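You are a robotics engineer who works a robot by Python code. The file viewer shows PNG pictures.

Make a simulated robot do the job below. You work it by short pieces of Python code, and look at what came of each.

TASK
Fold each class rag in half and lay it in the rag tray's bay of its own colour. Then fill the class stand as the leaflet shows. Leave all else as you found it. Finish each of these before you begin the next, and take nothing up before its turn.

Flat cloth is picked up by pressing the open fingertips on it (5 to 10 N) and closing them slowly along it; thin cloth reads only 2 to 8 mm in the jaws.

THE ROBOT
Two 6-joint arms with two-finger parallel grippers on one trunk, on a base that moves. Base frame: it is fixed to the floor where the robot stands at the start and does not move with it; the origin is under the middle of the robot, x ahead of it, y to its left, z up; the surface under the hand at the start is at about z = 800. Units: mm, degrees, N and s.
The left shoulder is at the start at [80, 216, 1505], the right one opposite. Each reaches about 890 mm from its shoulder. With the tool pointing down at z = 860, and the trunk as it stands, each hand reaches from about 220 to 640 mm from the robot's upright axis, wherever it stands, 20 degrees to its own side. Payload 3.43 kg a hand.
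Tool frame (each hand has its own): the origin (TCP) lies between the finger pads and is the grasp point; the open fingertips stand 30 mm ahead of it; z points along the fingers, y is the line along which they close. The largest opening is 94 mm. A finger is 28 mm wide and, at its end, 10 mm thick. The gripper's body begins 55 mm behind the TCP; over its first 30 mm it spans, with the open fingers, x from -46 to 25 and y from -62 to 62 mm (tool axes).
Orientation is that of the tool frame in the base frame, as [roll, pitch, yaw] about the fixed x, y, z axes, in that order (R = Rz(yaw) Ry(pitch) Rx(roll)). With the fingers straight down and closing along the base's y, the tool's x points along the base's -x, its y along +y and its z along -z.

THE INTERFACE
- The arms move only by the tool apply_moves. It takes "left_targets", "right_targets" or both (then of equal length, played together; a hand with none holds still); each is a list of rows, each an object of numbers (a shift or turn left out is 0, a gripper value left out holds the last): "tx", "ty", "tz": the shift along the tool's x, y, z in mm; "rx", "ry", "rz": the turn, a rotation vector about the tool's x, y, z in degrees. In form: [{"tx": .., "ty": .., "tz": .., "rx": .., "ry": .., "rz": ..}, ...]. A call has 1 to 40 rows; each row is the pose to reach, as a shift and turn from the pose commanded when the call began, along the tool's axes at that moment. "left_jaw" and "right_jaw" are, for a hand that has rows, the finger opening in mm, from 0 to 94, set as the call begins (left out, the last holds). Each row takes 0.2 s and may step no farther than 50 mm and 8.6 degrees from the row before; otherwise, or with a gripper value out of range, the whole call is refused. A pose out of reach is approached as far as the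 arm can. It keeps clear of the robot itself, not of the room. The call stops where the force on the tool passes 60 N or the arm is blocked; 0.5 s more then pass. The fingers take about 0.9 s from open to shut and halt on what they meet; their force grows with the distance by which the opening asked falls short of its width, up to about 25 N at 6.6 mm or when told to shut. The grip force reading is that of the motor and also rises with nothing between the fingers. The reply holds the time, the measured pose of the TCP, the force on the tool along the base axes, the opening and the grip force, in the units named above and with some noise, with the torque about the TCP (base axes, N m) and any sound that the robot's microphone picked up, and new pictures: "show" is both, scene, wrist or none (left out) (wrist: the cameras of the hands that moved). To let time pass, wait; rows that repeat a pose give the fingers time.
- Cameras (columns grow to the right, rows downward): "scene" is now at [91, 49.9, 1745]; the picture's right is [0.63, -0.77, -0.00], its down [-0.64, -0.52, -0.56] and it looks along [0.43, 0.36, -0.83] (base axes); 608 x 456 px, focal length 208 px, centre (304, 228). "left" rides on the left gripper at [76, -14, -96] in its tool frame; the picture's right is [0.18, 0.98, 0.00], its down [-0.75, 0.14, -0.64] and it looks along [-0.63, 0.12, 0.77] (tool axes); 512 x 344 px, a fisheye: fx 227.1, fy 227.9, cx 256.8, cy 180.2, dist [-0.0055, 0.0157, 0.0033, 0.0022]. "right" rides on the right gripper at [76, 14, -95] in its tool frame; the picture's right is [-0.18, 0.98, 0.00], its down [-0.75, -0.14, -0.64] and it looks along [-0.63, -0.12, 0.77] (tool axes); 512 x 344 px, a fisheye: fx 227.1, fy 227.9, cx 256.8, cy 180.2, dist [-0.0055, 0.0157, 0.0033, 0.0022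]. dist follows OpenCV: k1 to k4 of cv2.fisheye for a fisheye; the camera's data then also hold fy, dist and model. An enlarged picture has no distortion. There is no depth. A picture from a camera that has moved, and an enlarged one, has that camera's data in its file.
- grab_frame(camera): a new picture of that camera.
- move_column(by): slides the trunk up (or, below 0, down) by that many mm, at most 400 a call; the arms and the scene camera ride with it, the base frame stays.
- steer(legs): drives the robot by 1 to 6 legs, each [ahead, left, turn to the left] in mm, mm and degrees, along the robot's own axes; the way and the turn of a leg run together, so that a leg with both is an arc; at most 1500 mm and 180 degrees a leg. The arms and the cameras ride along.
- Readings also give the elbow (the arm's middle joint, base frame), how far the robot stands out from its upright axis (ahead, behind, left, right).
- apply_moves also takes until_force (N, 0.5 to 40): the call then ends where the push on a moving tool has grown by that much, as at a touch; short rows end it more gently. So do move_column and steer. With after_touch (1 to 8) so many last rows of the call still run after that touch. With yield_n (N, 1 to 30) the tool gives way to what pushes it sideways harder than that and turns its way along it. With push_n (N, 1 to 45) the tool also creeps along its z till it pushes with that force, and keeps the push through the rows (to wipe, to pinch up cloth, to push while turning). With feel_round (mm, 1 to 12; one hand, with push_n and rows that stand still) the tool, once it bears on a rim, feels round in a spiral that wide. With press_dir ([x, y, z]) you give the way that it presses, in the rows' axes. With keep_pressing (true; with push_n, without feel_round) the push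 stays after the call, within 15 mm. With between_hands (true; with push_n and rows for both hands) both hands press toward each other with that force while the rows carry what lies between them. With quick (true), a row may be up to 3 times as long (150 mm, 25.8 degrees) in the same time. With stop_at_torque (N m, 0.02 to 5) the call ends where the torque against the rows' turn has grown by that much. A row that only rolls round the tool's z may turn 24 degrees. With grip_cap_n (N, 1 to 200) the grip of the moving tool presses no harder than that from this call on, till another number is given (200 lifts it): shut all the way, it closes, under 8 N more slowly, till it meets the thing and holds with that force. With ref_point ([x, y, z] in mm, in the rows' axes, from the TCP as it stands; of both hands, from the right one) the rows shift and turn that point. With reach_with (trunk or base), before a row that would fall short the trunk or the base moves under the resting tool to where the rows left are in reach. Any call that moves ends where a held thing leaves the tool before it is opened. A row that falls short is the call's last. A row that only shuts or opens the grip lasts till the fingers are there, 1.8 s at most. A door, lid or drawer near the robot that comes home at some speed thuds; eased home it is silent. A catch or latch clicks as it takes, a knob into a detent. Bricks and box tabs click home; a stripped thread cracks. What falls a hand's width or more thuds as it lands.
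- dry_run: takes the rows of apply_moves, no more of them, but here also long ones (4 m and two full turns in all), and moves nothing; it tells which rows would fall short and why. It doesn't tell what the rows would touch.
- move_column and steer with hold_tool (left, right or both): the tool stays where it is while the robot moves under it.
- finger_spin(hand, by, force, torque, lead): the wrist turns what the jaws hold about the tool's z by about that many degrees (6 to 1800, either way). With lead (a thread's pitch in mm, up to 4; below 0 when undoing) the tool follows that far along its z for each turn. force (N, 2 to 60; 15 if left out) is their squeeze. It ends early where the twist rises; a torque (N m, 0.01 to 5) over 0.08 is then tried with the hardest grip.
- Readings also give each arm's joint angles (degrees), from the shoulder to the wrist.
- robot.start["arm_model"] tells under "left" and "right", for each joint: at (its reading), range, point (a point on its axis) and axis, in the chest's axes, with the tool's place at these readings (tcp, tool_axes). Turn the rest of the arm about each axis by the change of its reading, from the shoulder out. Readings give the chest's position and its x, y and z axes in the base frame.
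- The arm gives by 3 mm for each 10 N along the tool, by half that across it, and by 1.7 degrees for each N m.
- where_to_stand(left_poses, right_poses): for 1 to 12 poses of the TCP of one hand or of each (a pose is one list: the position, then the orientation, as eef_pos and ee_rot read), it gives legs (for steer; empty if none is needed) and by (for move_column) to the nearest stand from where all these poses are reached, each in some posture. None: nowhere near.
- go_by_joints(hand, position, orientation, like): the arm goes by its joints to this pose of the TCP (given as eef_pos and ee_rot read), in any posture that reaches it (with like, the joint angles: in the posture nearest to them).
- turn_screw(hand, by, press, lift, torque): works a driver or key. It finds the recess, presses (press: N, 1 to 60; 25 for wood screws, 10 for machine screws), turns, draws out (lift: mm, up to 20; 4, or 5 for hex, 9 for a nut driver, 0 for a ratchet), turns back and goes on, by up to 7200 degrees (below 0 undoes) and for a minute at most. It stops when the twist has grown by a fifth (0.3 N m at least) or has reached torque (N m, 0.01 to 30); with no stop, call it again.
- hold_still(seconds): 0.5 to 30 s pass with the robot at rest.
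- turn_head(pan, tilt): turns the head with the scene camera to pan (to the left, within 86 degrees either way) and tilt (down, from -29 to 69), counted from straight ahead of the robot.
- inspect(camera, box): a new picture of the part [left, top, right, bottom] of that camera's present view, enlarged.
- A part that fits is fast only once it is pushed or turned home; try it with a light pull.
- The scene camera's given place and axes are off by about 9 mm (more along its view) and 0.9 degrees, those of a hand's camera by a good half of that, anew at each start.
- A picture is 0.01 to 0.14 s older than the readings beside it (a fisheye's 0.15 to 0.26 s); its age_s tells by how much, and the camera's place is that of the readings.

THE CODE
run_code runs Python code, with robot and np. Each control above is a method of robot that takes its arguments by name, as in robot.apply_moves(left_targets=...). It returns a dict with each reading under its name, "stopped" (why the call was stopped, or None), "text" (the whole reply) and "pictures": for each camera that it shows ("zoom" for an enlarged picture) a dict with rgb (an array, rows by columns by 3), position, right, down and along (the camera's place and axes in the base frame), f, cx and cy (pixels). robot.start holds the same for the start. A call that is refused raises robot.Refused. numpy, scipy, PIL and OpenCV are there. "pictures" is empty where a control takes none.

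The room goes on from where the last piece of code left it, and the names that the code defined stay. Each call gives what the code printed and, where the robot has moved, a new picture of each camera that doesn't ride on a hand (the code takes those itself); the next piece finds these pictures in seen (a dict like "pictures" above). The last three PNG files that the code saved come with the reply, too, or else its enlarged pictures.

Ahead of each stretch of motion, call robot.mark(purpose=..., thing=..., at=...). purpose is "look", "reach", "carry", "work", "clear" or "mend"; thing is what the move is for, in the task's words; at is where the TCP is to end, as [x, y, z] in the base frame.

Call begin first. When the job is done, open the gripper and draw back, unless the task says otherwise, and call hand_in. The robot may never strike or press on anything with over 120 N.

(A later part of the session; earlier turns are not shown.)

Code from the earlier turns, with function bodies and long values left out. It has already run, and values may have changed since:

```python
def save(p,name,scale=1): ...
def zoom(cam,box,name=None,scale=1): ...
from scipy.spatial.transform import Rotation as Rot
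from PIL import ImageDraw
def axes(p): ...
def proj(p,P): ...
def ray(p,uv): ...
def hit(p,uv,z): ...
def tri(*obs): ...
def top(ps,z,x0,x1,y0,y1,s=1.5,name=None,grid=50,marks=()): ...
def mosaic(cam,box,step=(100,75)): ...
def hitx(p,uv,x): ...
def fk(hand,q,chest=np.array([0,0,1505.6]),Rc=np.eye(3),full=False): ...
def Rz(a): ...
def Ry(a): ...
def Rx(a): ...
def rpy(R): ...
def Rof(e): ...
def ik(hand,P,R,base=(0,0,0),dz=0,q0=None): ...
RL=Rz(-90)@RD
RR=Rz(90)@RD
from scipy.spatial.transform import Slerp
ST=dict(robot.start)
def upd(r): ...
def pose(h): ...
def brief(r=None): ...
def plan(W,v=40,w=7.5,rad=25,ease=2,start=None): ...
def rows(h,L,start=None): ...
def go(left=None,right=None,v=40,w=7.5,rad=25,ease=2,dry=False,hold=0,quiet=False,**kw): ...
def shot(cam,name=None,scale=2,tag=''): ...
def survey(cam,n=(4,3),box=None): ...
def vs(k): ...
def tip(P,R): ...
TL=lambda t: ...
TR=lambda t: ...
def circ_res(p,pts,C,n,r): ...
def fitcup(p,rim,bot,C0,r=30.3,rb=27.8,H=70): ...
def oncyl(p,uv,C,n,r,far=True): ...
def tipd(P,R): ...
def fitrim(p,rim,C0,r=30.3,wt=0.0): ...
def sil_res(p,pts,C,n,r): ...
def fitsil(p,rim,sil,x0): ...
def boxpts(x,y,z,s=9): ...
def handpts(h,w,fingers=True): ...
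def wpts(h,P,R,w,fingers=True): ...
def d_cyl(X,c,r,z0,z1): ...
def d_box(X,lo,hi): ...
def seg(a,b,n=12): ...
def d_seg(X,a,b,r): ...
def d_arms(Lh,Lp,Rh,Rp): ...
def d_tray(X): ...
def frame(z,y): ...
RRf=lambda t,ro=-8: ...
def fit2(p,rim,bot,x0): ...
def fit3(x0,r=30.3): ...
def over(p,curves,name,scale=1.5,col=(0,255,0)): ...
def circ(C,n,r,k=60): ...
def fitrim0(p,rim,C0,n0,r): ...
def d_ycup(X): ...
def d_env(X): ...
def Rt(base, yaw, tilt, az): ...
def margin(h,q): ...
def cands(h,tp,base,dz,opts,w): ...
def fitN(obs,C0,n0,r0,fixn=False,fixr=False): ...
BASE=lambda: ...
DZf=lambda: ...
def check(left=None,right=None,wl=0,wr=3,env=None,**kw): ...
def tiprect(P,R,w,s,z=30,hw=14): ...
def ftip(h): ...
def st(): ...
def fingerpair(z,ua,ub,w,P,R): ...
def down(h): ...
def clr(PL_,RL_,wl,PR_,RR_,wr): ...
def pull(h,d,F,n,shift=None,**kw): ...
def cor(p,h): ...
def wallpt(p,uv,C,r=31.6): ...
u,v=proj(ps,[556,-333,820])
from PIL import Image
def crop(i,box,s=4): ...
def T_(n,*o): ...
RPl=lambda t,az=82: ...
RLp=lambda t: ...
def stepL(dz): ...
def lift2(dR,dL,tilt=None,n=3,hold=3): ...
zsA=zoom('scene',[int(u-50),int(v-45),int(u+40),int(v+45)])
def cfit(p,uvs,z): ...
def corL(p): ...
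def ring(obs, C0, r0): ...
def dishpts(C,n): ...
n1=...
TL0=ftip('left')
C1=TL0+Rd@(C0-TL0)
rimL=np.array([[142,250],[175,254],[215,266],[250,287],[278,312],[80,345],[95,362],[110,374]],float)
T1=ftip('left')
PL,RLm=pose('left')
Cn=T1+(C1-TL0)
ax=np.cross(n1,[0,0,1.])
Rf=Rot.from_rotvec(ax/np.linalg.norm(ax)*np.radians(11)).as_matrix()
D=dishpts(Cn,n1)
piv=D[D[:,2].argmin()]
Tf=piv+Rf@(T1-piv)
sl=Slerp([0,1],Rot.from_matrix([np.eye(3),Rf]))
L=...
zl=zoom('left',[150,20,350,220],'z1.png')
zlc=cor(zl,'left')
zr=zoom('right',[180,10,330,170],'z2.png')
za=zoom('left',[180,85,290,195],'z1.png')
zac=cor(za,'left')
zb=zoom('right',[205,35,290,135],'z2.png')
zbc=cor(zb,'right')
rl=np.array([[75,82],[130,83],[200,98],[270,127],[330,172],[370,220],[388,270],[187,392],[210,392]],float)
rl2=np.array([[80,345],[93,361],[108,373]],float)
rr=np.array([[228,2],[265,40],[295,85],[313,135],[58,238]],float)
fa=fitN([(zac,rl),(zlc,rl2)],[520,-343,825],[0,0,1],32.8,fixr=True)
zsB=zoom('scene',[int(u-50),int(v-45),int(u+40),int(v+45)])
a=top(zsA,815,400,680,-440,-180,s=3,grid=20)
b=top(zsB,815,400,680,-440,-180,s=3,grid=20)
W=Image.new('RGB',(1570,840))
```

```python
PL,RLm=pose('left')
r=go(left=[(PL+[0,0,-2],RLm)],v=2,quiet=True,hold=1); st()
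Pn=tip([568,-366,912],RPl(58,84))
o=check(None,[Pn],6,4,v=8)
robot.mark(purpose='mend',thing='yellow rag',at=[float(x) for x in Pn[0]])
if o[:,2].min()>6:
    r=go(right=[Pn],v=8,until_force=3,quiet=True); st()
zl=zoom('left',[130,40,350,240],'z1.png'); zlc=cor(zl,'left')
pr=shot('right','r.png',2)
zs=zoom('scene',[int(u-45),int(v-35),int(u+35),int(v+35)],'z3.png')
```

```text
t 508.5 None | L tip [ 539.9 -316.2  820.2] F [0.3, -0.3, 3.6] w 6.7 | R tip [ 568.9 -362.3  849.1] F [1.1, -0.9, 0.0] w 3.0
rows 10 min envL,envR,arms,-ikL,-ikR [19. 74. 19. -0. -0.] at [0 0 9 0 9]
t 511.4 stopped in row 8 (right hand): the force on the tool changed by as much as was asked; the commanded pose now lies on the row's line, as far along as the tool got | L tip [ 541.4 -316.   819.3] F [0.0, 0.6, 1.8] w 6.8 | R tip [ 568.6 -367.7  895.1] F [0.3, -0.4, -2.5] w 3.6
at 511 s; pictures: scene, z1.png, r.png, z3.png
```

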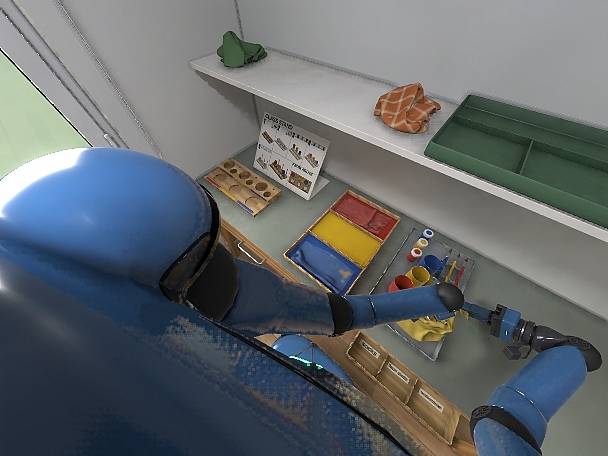

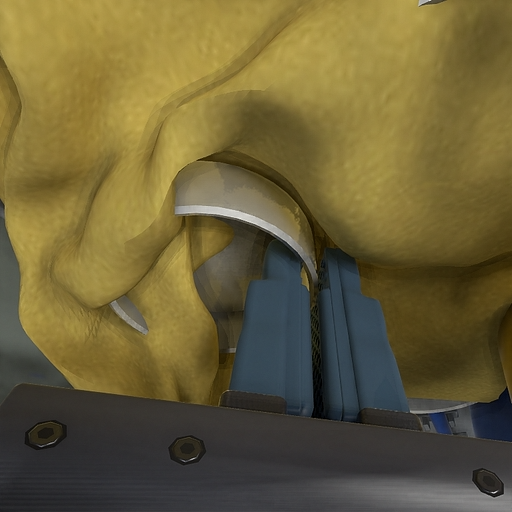

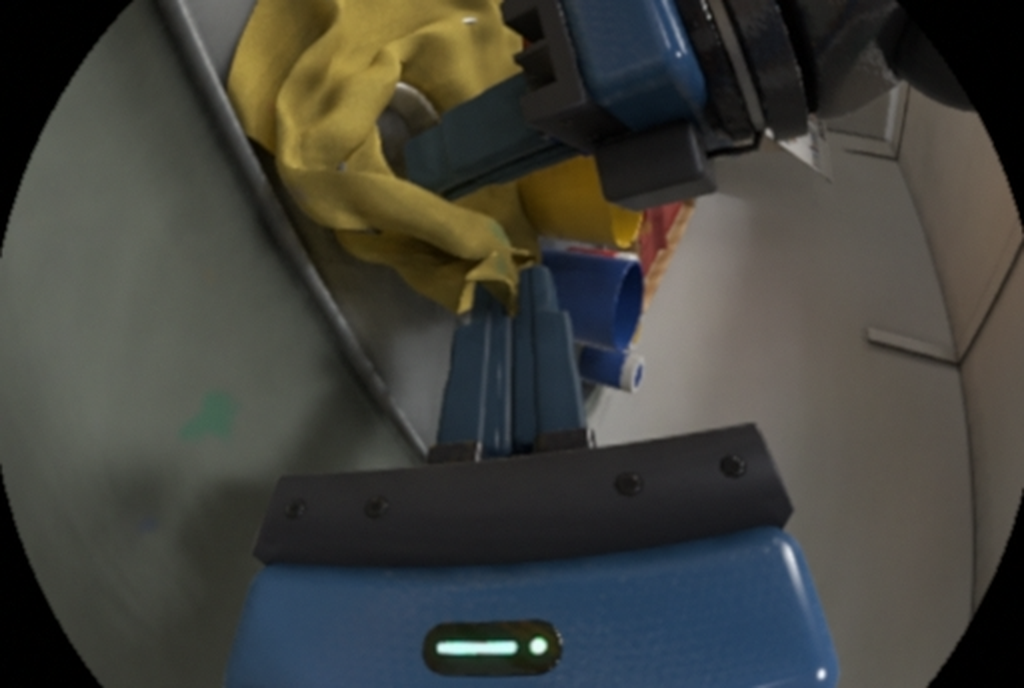

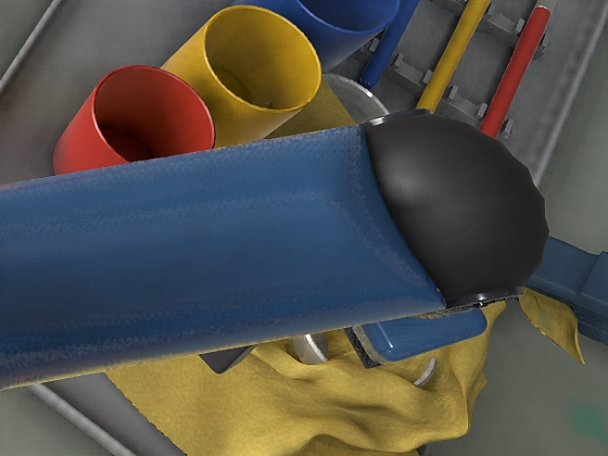

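```python
r=upd(robot.hold_still(seconds=1.5)); print(ST.get('right_mean force'),ST.get('left_mean force'),ST['right_wrist_force'],ST['left_wrist_force'],ST['left_ft_torque'],ST['right_ft_torque'])
za=zoom('left',[180,85,290,195],'z1.png'); zac=cor(za,'left')
zb=zoom('right',[140,30,280,170],'z2.png'); zbc=cor(zb,'right')
zs=zoom('scene',[int(u-15),int(v+5),int(u+30),int(v+40)],'z3.png')
```

```text
[-0.44, -0.2, -2.02] [0.61, 0.71, 1.95] [-0.5, -0.2, -2.1] [0.6, 1.0, 2.4] [-0.09, -0.07, 0.06] [-0.07, 0.02, -0.01]
at 513 s; pictures: scene, z1.png, z2.png, z3.png
```

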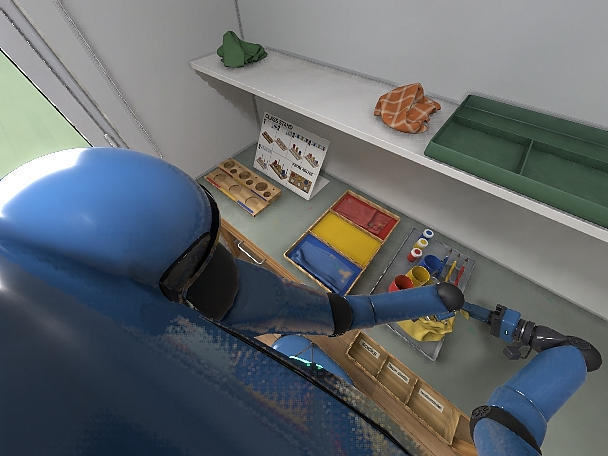

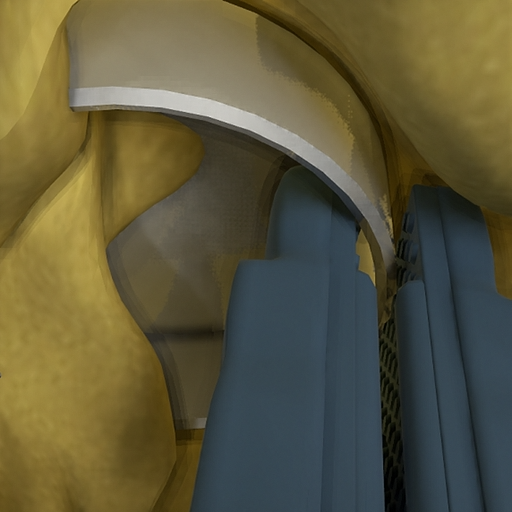

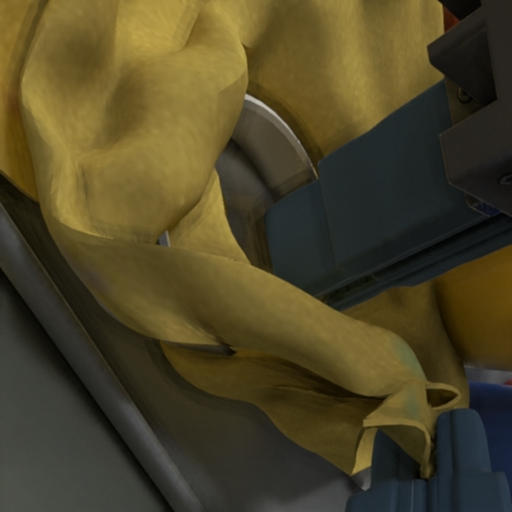

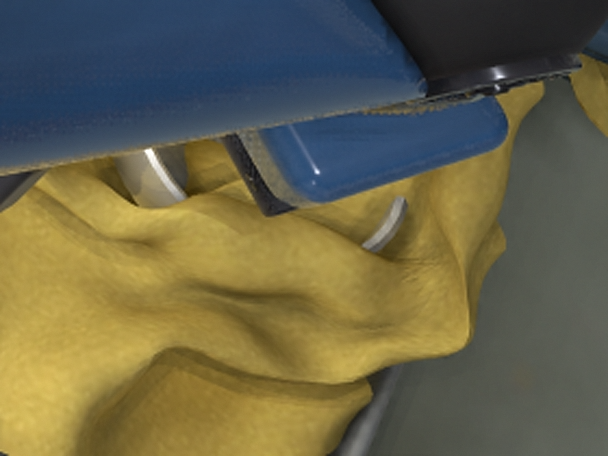

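```python
W1=[tip([598,-368,881],RPl(58,78)),tip([628,-368,860],RPl(58,70)),tip([648,-368,846],RPl(58,65)),tip([668,-368,844],RPl(58,60))]
o=check(None,W1,6,4,v=6,rad=10)
robot.mark(purpose='mend',thing='yellow rag',at=[float(x) for x in W1[-1][0]])
if o[:,1:3].min()>6:
    r=go(right=W1,v=6,rad=10,until_force=4,quiet=True); st()
zl=zoom('left',[130,40,350,240],'z1.png'); zlc=cor(zl,'left')
zb=zoom('right',[130,0,300,170],'z2.png'); zbc=cor(zb,'right')
zs=zoom('scene',[int(u-45),int(v-35),int(u+45),int(v+35)],'z3.png')
```

```text
rows 20 min envL,envR,arms,-ikL,-ikR [18. 23. 28. -0. -0.] at [ 0 19  0  0  5]
t 515.6 stopped in row 10 (right hand): the force on the tool changed by as much as was asked; the commanded pose now lies on the row's line, as far along as the tool got | L tip [ 542.5 -315.   820.7] F [2.6, 0.6, 0.8] w 6.9 | R tip [ 606.7 -366.1  872.8] F [-3.6, -0.4, 0.3] w 3.6
at 516 s; pictures: scene, z1.png, z2.png, z3.png
```

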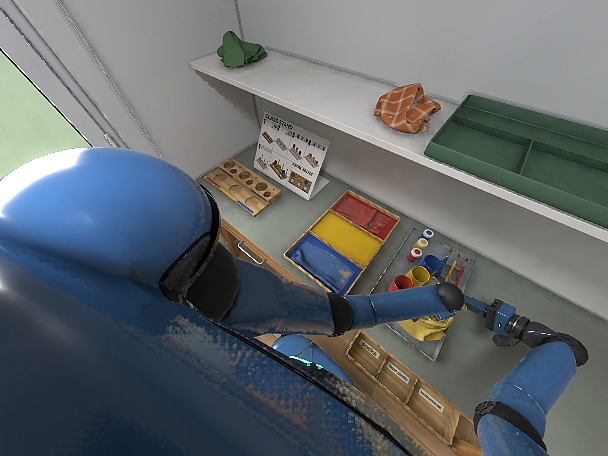

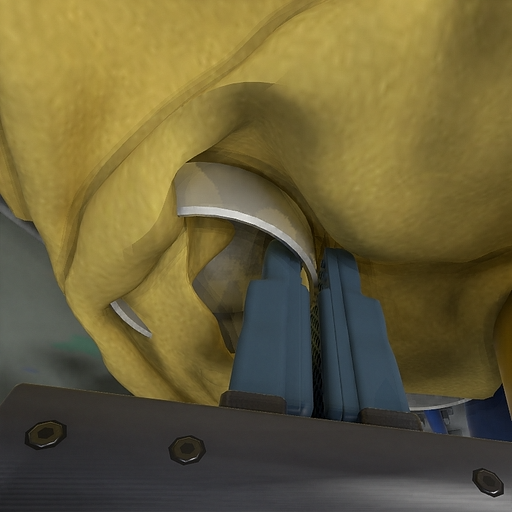

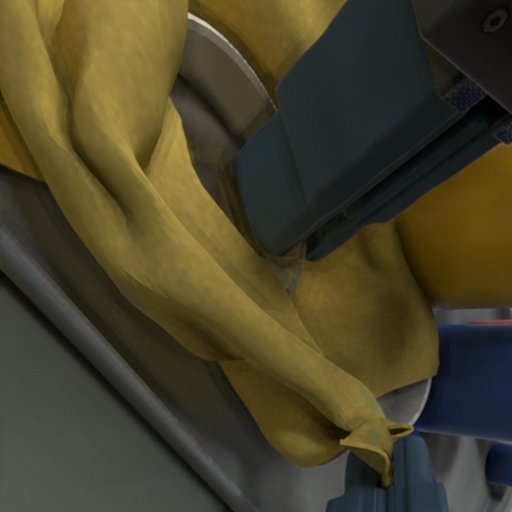

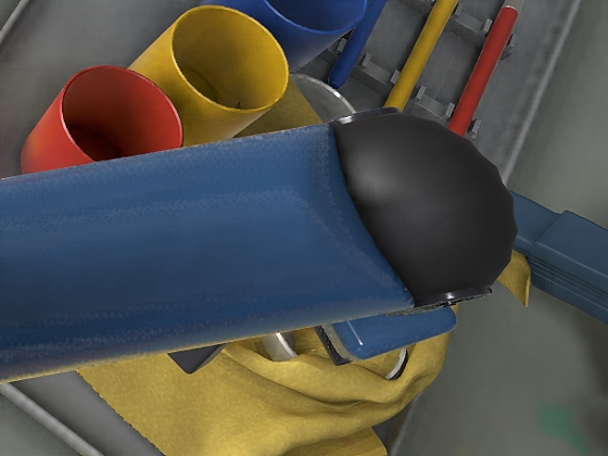

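```python
Rl=RPl(56,76)
Wa=tip([592,-372,836],Rl)
robot.mark(purpose='mend',thing='yellow rag',at=[float(x) for x in Wa[0]])
r=go(right=[Wa],v=12,quiet=True); st()
Rf45=Rt(RR,-4,42,86)
Wb=tip([590,-398,856],RPl(54,80)); Wc=tip([600,-362,866],Rf45)
o=check(None,[Wb,Wc],6,36,v=14,rad=12); print(clr(*pose('left'),6,*tip([602,-325,824],Rf45),36))
if r['stopped'] is None and o[:,1:3].min()>6:
    upd(robot.apply_moves(right_targets=[{},{}],right_jaw=16))
    r=go(right=[Wb,Wc],v=14,rad=12,right_jaw=18,quiet=True); st()
pr=shot('right','r.png',2)
zl=zoom('left',[130,40,370,240],'z1.png'); zlc=cor(zl,'left')
zs=zoom('scene',[int(u-45),int(v-35),int(u+45),int(v+35)],'z3.png')
```

```text
t 517.2 None | L tip [ 540.7 -316.5  820.6] F [-0.2, -0.6, 0.8] w 6.5 | R tip [ 594.4 -372.9  839.5] F [0.2, 0.2, 0.6] w 3.1
rows 17 min envL,envR,arms,-ikL,-ikR [19. 48. 41. -0. -0.] at [ 0 16 14  0  4]
{'ik': (0, 0), 'elbow': (63, 51), 'env': (19, 17), 'arms': 16, 'zmin': (815, 815)}
t 526.4 None | L tip [ 540.6 -316.4  820.8] F [0.0, -0.4, -0.3] w 6.5 | R tip [ 599.7 -361.3  865.1] F [0.0, 0.2, 0.3] w 18.1
at 526 s; pictures: scene, r.png, z1.png, z3.png
```

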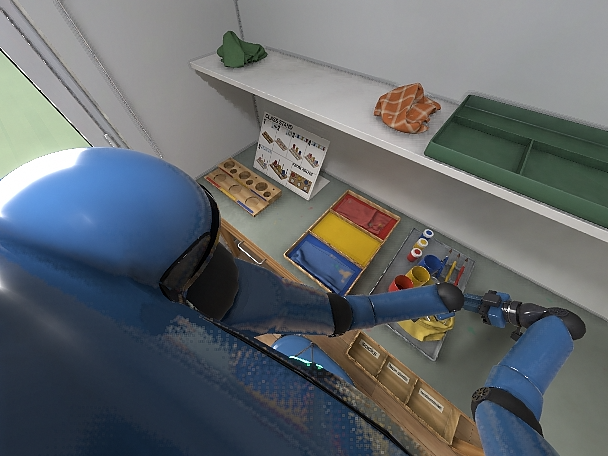

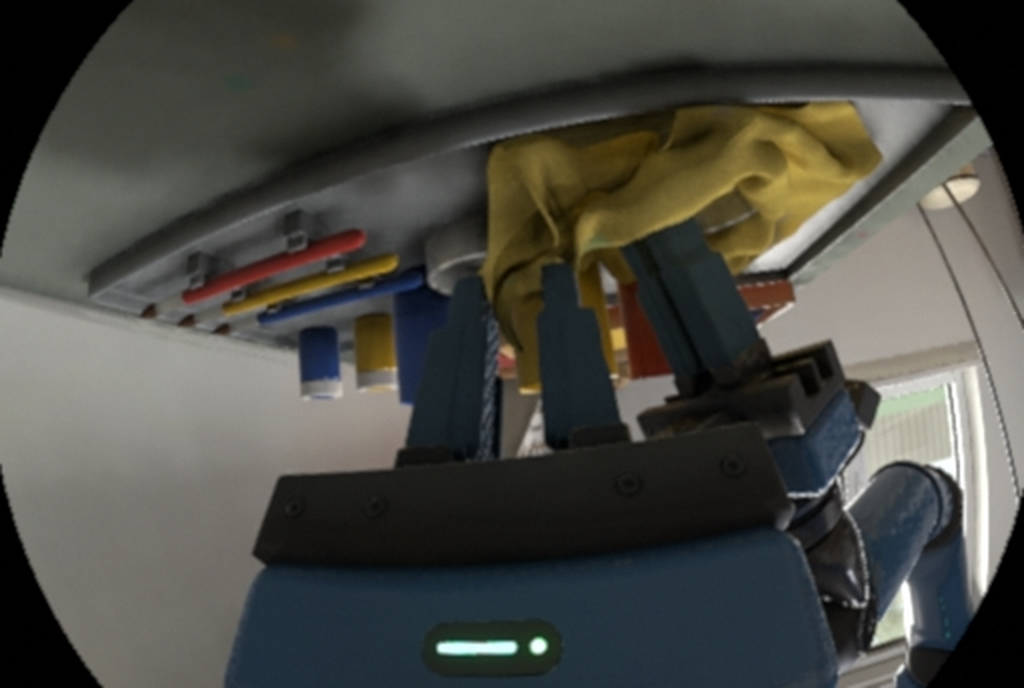

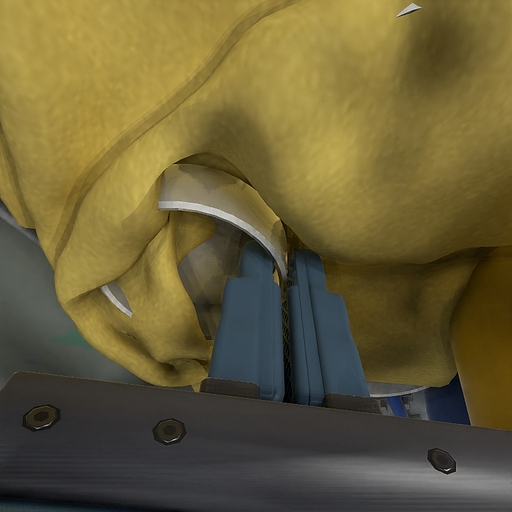

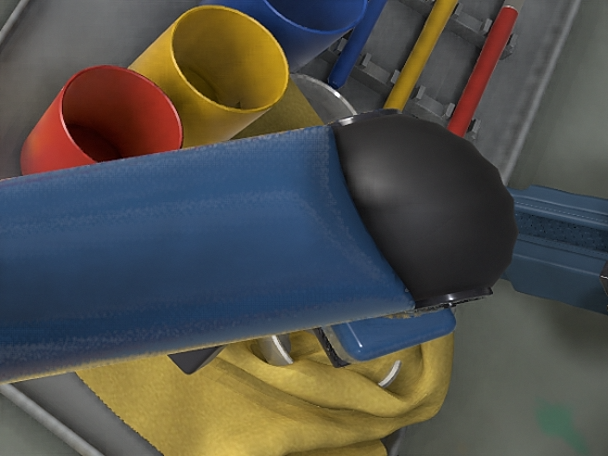

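```python
zb=zoom('right',[205,55,335,185],'z2.png'); zbc=cor(zb,'right'); print(zbc['position'])
a=top(zbc,812,520,660,-400,-250,s=5,grid=10); b=top(zbc,826,520,660,-400,-250,s=5,grid=10)
W=Image.new('RGB',(1510,700)); W.paste(a,(0,0)); W.paste(b,(760,0)); W.save('t.png')
print(ST['right_joint angles'],ST['left_joint angles'])
```

```text
[ 575.  -505.8  905.8]
[16.9, 29.9, 0.0, 60.0, 41.5, -98.2, -99.5] [-41.3, 28.0, 0.0, 63.5, -4.4, -72.2, 6.9]
at 526 s; pictures: z2.png, t.png
```

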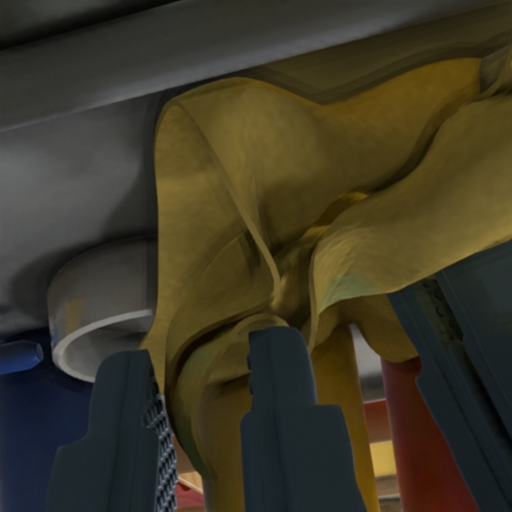

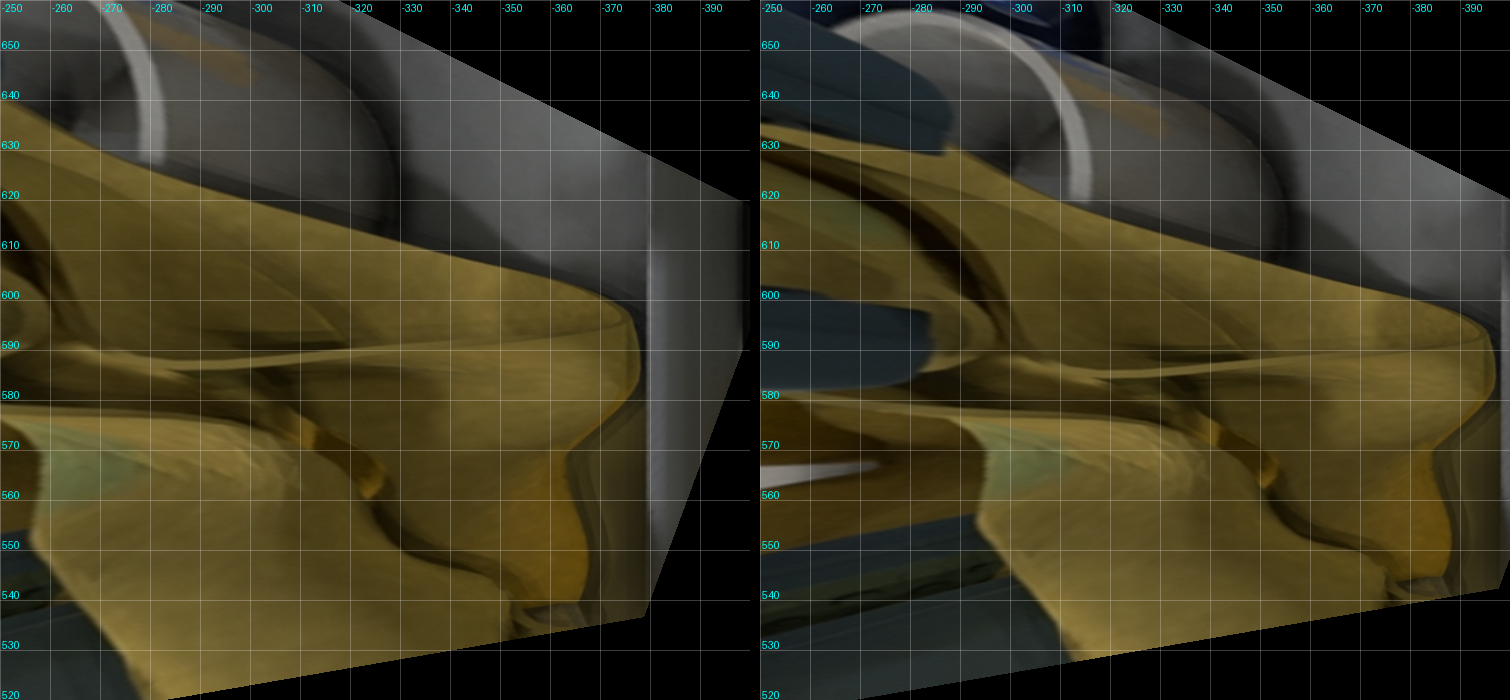

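```python
Rf=Rt(RR,-10,32,82)
Wa=tip([606,-352,842],Rf); Wb=tip([608,-340,813.5],Rf)
o=check(None,[Wa,Wb],6,22,v=8,rad=6)
robot.mark(purpose='mend',thing='yellow rag',at=[float(x) for x in Wb[0]])
if o[:,1:3].min()>5:
    r=go(right=[Wa,Wb],v=8,rad=6,right_jaw=22,until_force=4,quiet=True); st()
zb=zoom('right',[205,75,335,205],'z2.png'); zbc=cor(zb,'right')
zs=zoom('scene',[int(u-15),int(v-35),int(u+45),int(v+15)],'z3.png')
```

```text
rows 9 min envL,envR,arms,-ikL,-ikR [19. 18. 18. -0. -0.] at [0 8 5 0 8]
t 529.6 stopped in row 9 (right hand): the force on the tool changed by as much as was asked; the commanded pose now lies on the row's line, as far along as the tool got | L tip [ 540.6 -316.3  820.8] F [-0.2, -0.1, -0.1] w 6.5 | R tip [ 606.7 -341.4  816.8] F [1.0, 0.1, 1.9] w 21.9
at 530 s; pictures: scene, z2.png, z3.png
```

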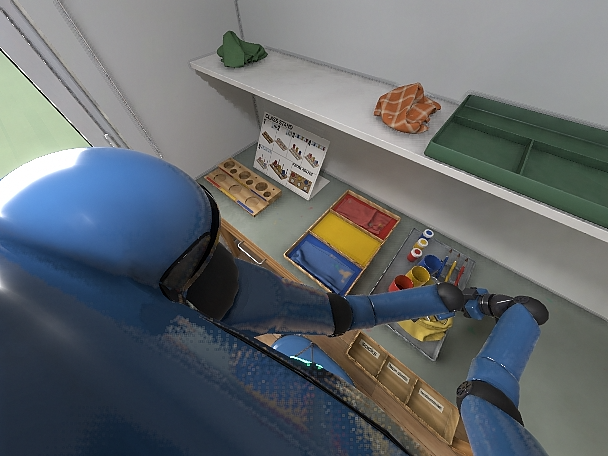

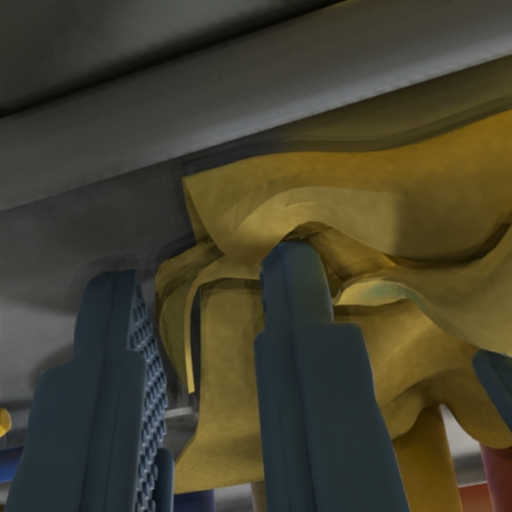

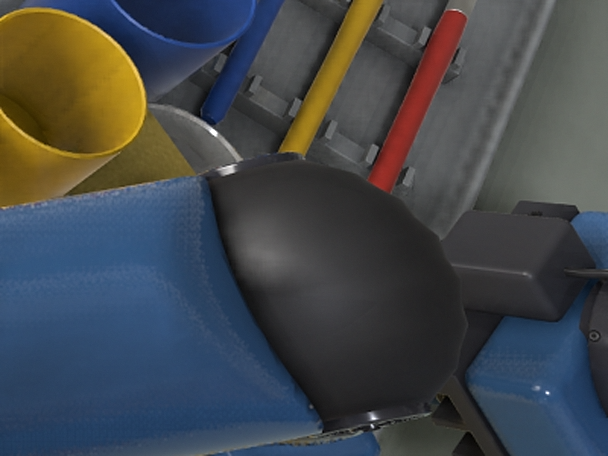

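```python
P,R=pose('right')
r=upd(robot.apply_moves(right_targets=rows('right',[(P+[0,0,-1],R)]*7),right_jaw=0,grip_cap_n=20)); st()
zb=zoom('right',[205,75,335,205],'z2.png'); zbc=cor(zb,'right')
zl=zoom('left',[200,120,370,240],'z1.png'); zlc=cor(zl,'left')
```

```text
t 531.0 None | L tip [ 540.6 -316.2  820.8] F [1.0, -0.4, -0.1] w 6.5 | R tip [ 604.9 -341.4  816.8] F [-1.0, -0.3, 4.2] w 2.1
at 531 s; pictures: scene, z2.png, z1.png
```

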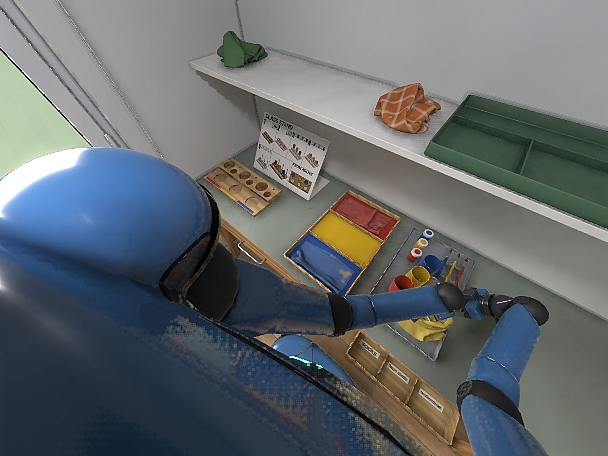

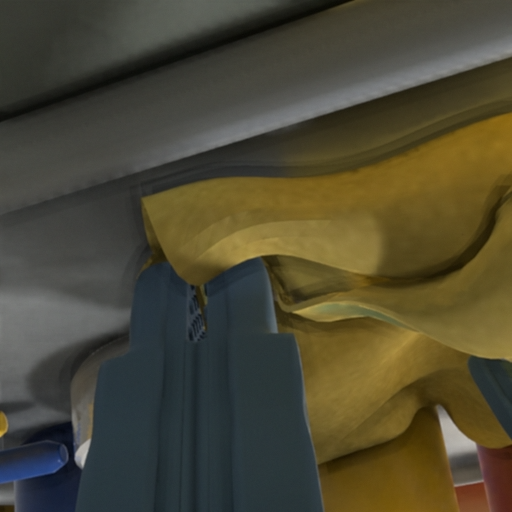

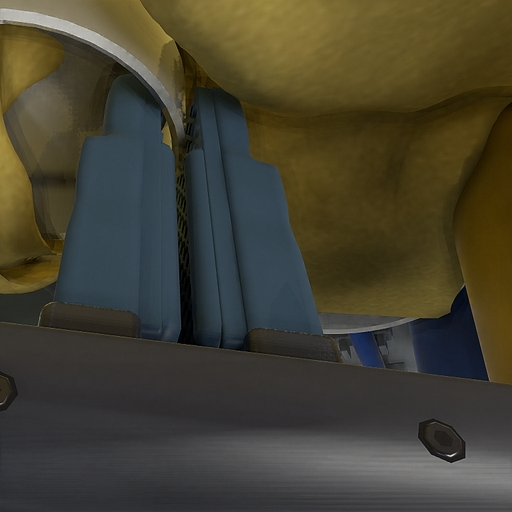

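```python
Rf2=Rt(RR,-14,38,76)
W1=[tip([618,-343,827],Rf),tip([632,-343,838],Rf2),tip([648,-341,842],Rf2)]
o=check(None,W1,6,3,v=6,rad=6)
robot.mark(purpose='mend',thing='yellow rag',at=[float(x) for x in W1[-1][0]])
if o[:,1:3].min()>3:
    r=go(right=W1,v=6,rad=6,until_force=7,quiet=True); st()
pr=shot('right','r.png',2)
zl=zoom('left',[130,40,370,240],'z1.png'); zlc=cor(zl,'left')
zs=zoom('scene',[int(u-45),int(v-35),int(u+45),int(v+35)],'z3.png')
```

```text
rows 10 min envL,envR,arms,-ikL,-ikR [19. 11. 19. -0. -0.] at [0 9 1 0 6]
t 533.9 stopped in row 10 (right hand): the force on the tool changed by as much as was asked; the commanded pose now lies on the row's line, as far along as the tool got | L tip [ 546.1 -314.2  820.6] F [4.9, 1.0, -0.6] w 6.9 | R tip [ 643.4 -342.3  838.5] F [-5.5, -1.2, 0.2] w 2.1
at 534 s; pictures: scene, r.png, z1.png, z3.png
```

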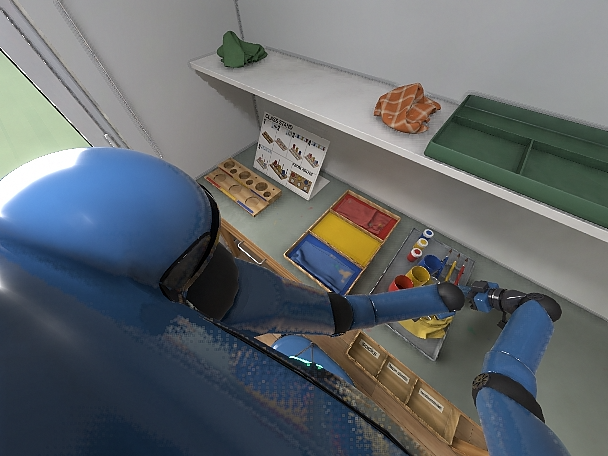

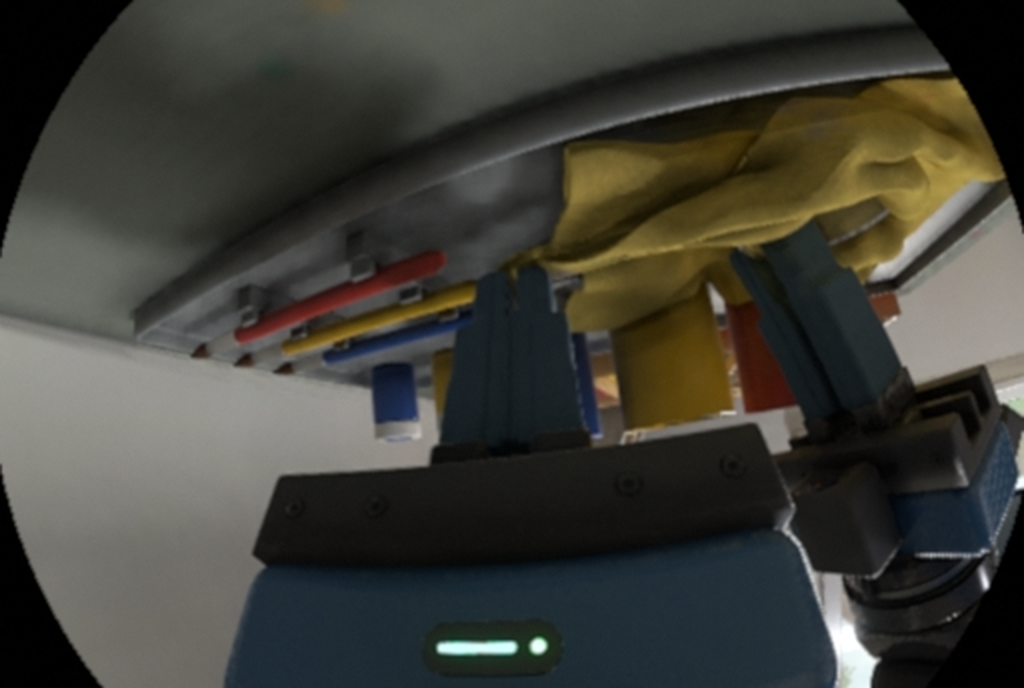

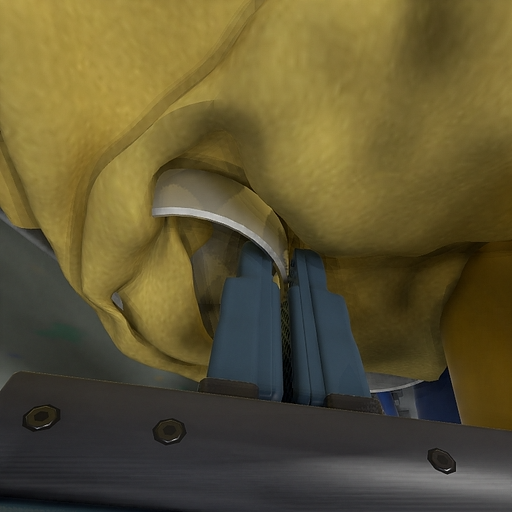

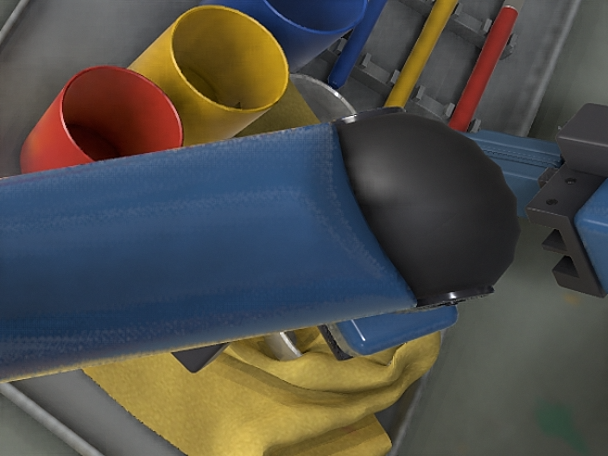

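```python
Rr1=Rt(RR,-10,44,80)
W1=[tip([618,-372,856],Rr1),tip([598,-408,872],Rr1)]
robot.mark(purpose='mend',thing='yellow rag',at=[float(x) for x in W1[-1][0]])
r=go(right=W1,v=12,rad=10,quiet=True); st()
PL,RLm=pose('left')
r=go(left=[(PL+[0,0,-1.5],RLm)],v=2,quiet=True,hold=1); st()
pr=shot('right','r.png',2)
zl=zoom('left',[130,40,370,240],'z1.png'); zlc=cor(zl,'left')
zs=zoom('scene',[int(u-45),int(v-35),int(u+45),int(v+35)],'z3.png')
```

```text
t 536.5 None | L tip [ 544.8 -314.1  820.6] F [0.4, -0.2, -0.1] w 6.5 | R tip [ 598.3 -408.3  873.4] F [-1.2, 0.2, -0.4] w 2.1
t 537.4 None | L tip [ 544.1 -315.5  818.8] F [0.0, -0.5, 2.7] w 6.5 | R tip [ 598.1 -408.1  873.4] F [-0.7, 0.3, 0.6] w 2.1
at 537 s; pictures: scene, r.png, z1.png, z3.png
```

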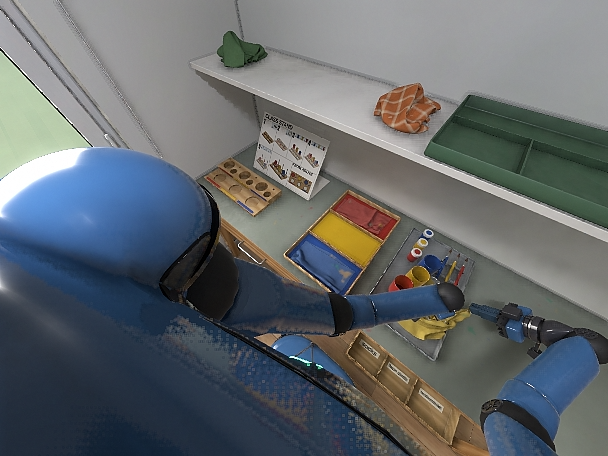

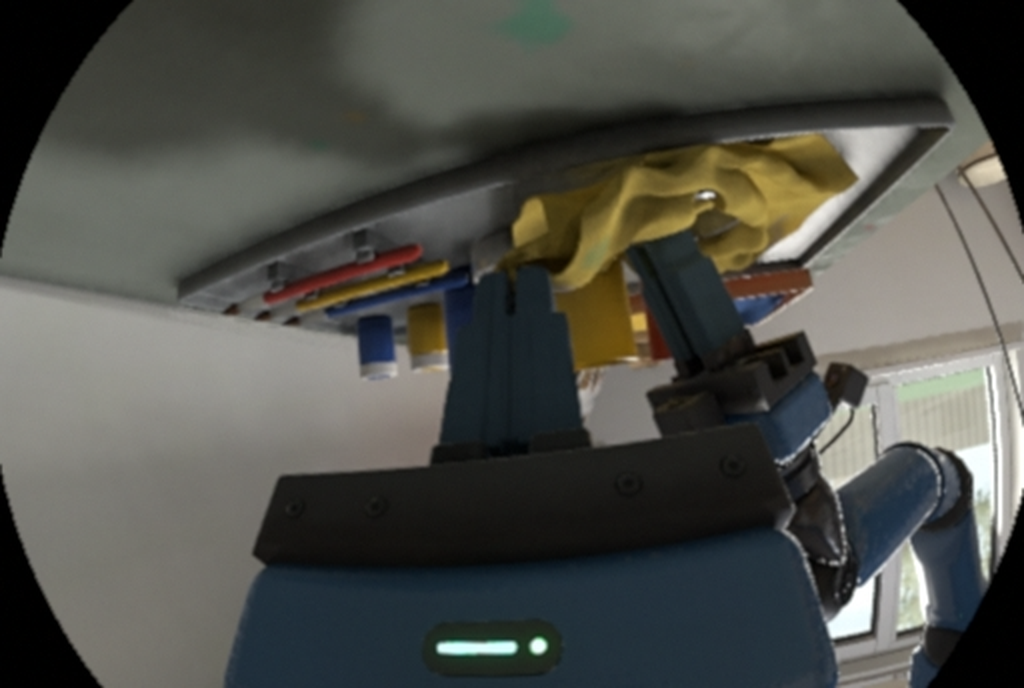

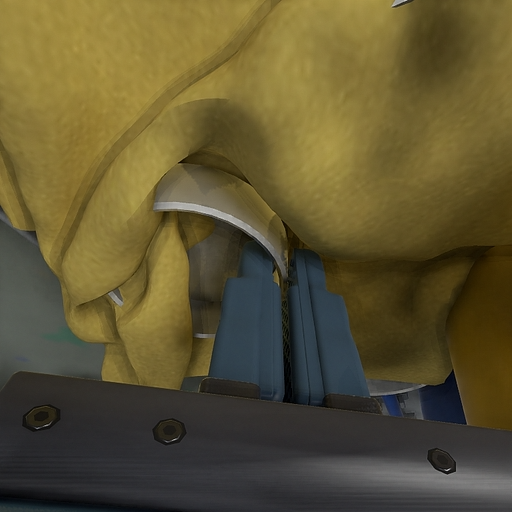

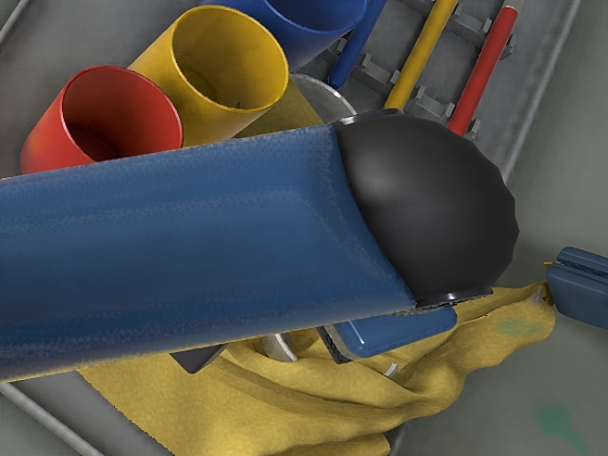

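```python
PL,RLm=pose('left')
RF=Rt(RL,55,20,-35)
up=(PL-26*RLm[:,2],RLm); PF=tip([572,-322,868],RF)
o=check([up,PF],None,22,3,v=14,rad=10)
robot.mark(purpose='mend',thing='yellow rag',at=[float(x) for x in PF[0]])
if o[:,:3].min()>5:
    upd(robot.apply_moves(left_targets=[{},{'tz':-1}],left_jaw=20))
    r=go(left=[up,PF],v=14,rad=10,quiet=True); st()
pl=shot('left','l.png',2); plc=cor(pl,'left')
zl=zoom('left',[120,0,300,160],'z1.png'); zlc=cor(zl,'left')
zb=zoom('right',[235,55,425,165],'z2.png'); zbc=cor(zb,'right')
```

```text
rows 7 min envL,envR,arms,-ikL,-ikR [19. 89. 54. -0. -0.] at [0 0 6 0 0]
t 540.3 None | L tip [ 572.7 -322.4  869.6] F [-0.1, -0.6, -0.5] w 20.4 | R tip [ 599.7 -406.9  873. ] F [-0.4, 0.0, 0.0] w 2.1
at 540 s; pictures: scene, l.png, z1.png, z2.png
```

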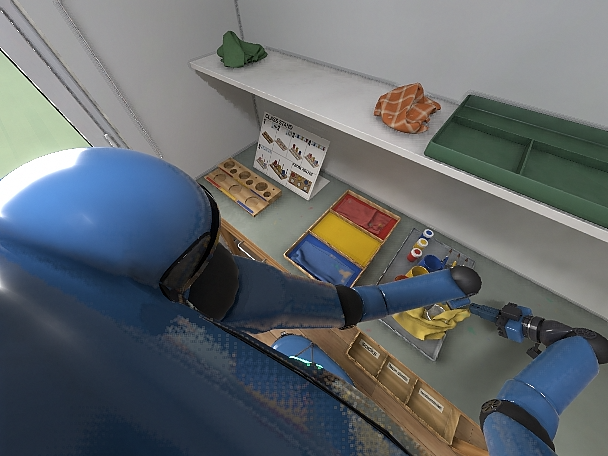

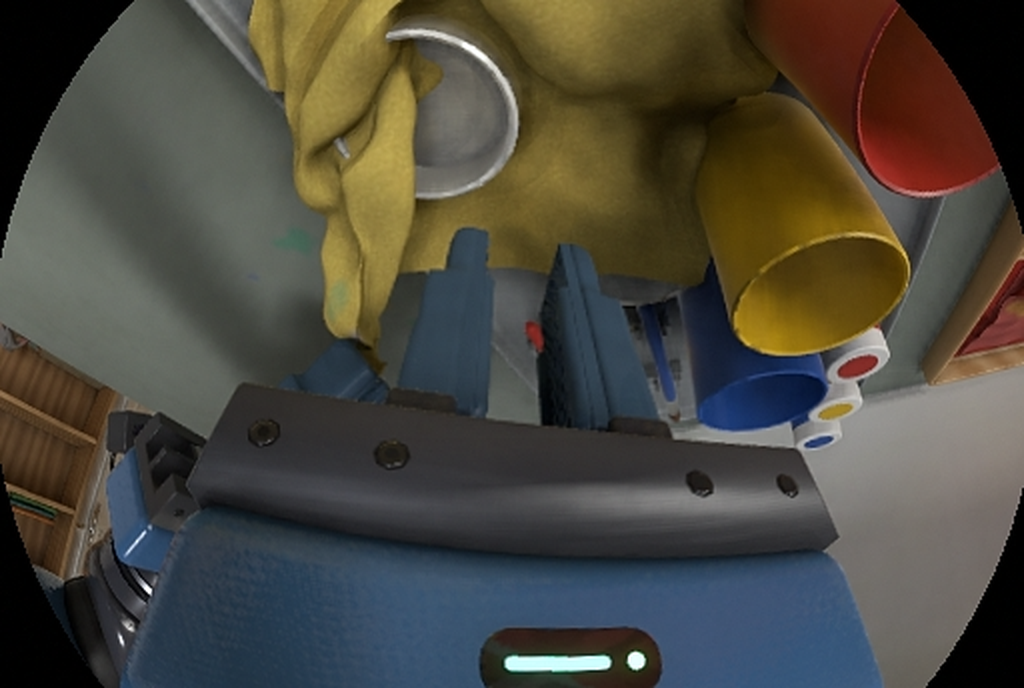

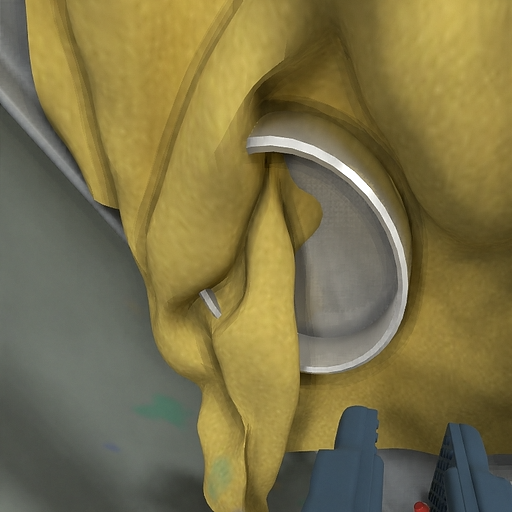

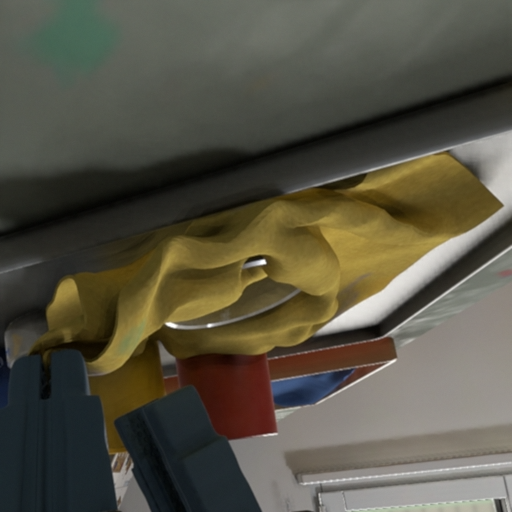

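```python
rl=np.array([[250,145],[285,145],[325,157],[365,187],[392,225],[403,270],[398,315],[375,352],[340,370],[305,369],[204,294],[217,315]],float)
print(fitN([(zlc,rl)],[525,-340,825],[0,0,1],32.8,fixr=True))
print(fitN([(zlc,rl)],[525,-340,825],[0,0,1],32.8,fixr=True,fixn=True))
zsB=zoom('scene',[int(u-50),int(v-45),int(u+45),int(v+45)])
a=top(plc,812,440,680,-420,-200,s=3.5,grid=20); b=top(zsB,815,400,640,-450,-230,s=3.5,grid=20)
W=Image.new('RGB',(1550,840)); W.paste(a,(0,0)); W.paste(b,(780,0)); W.save('t.png')
z2=zoom('left',[175,0,275,110],'z2.png')
```

```text
(array([ 530.1, -341.2,  824. ]), array([ -5.,   2., 100.]), np.float64(32.8), np.float64(0.43))
(array([ 529.3, -340.1,  826.5]), array([  0.,   0., 100.]), np.float64(32.8), np.float64(0.87))
at 540 s; pictures: t.png, z2.png
```

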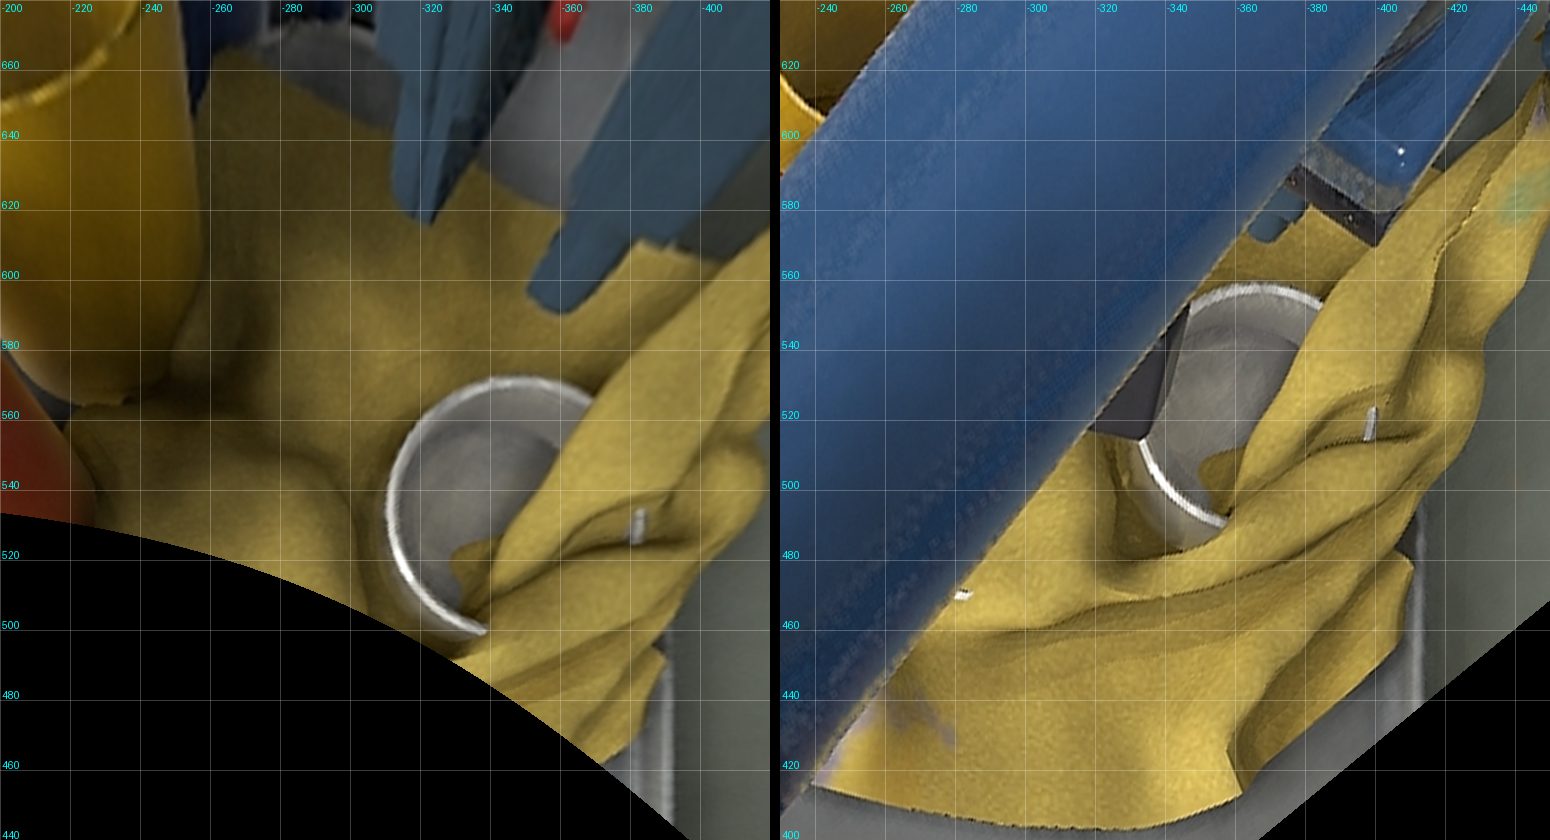

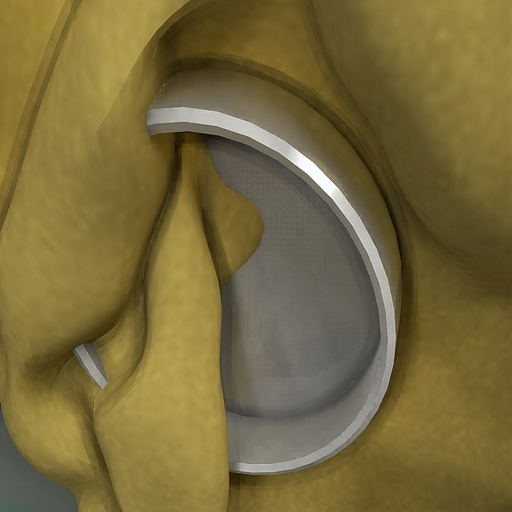

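```python
ze=zoom('left',[180,95,330,175],'z1.png'); zec=cor(ze,'left')
zq=zoom('right',[225,80,305,160]); zqc=cor(zq,'right')
pts=[(402,273),(425,271),(495,267),(520,268),(545,271),(620,278)]
im=Image.fromarray(zq['rgb']); d=ImageDraw.Draw(im)
for z_,c in ((807,'red'),(815,'lime'),(825,'cyan')):
    X=np.array([hit(plc,np.array(p,float)/2,z_) for p in pts]); print(z_,X[:,:2].round().tolist())
    uv=proj(zqc,X)
    for a in uv: d.ellipse([a[0]-3,a[1]-3,a[0]+3,a[1]+3],outline=c)
im.resize((768,768)).save('z2.png')
```

```text
807 [[609.0, -409.0], [613.0, -397.0], [624.0, -361.0], [629.0, -349.0], [636.0, -338.0], [654.0, -303.0]]
815 [[602.0, -402.0], [606.0, -390.0], [616.0, -356.0], [622.0, -345.0], [628.0, -335.0], [645.0, -302.0]]
825 [[594.0, -393.0], [597.0, -382.0], [607.0, -350.0], [612.0, -340.0], [617.0, -331.0], [633.0, -300.0]]
at 540 s; pictures: z1.png, z2.png
```

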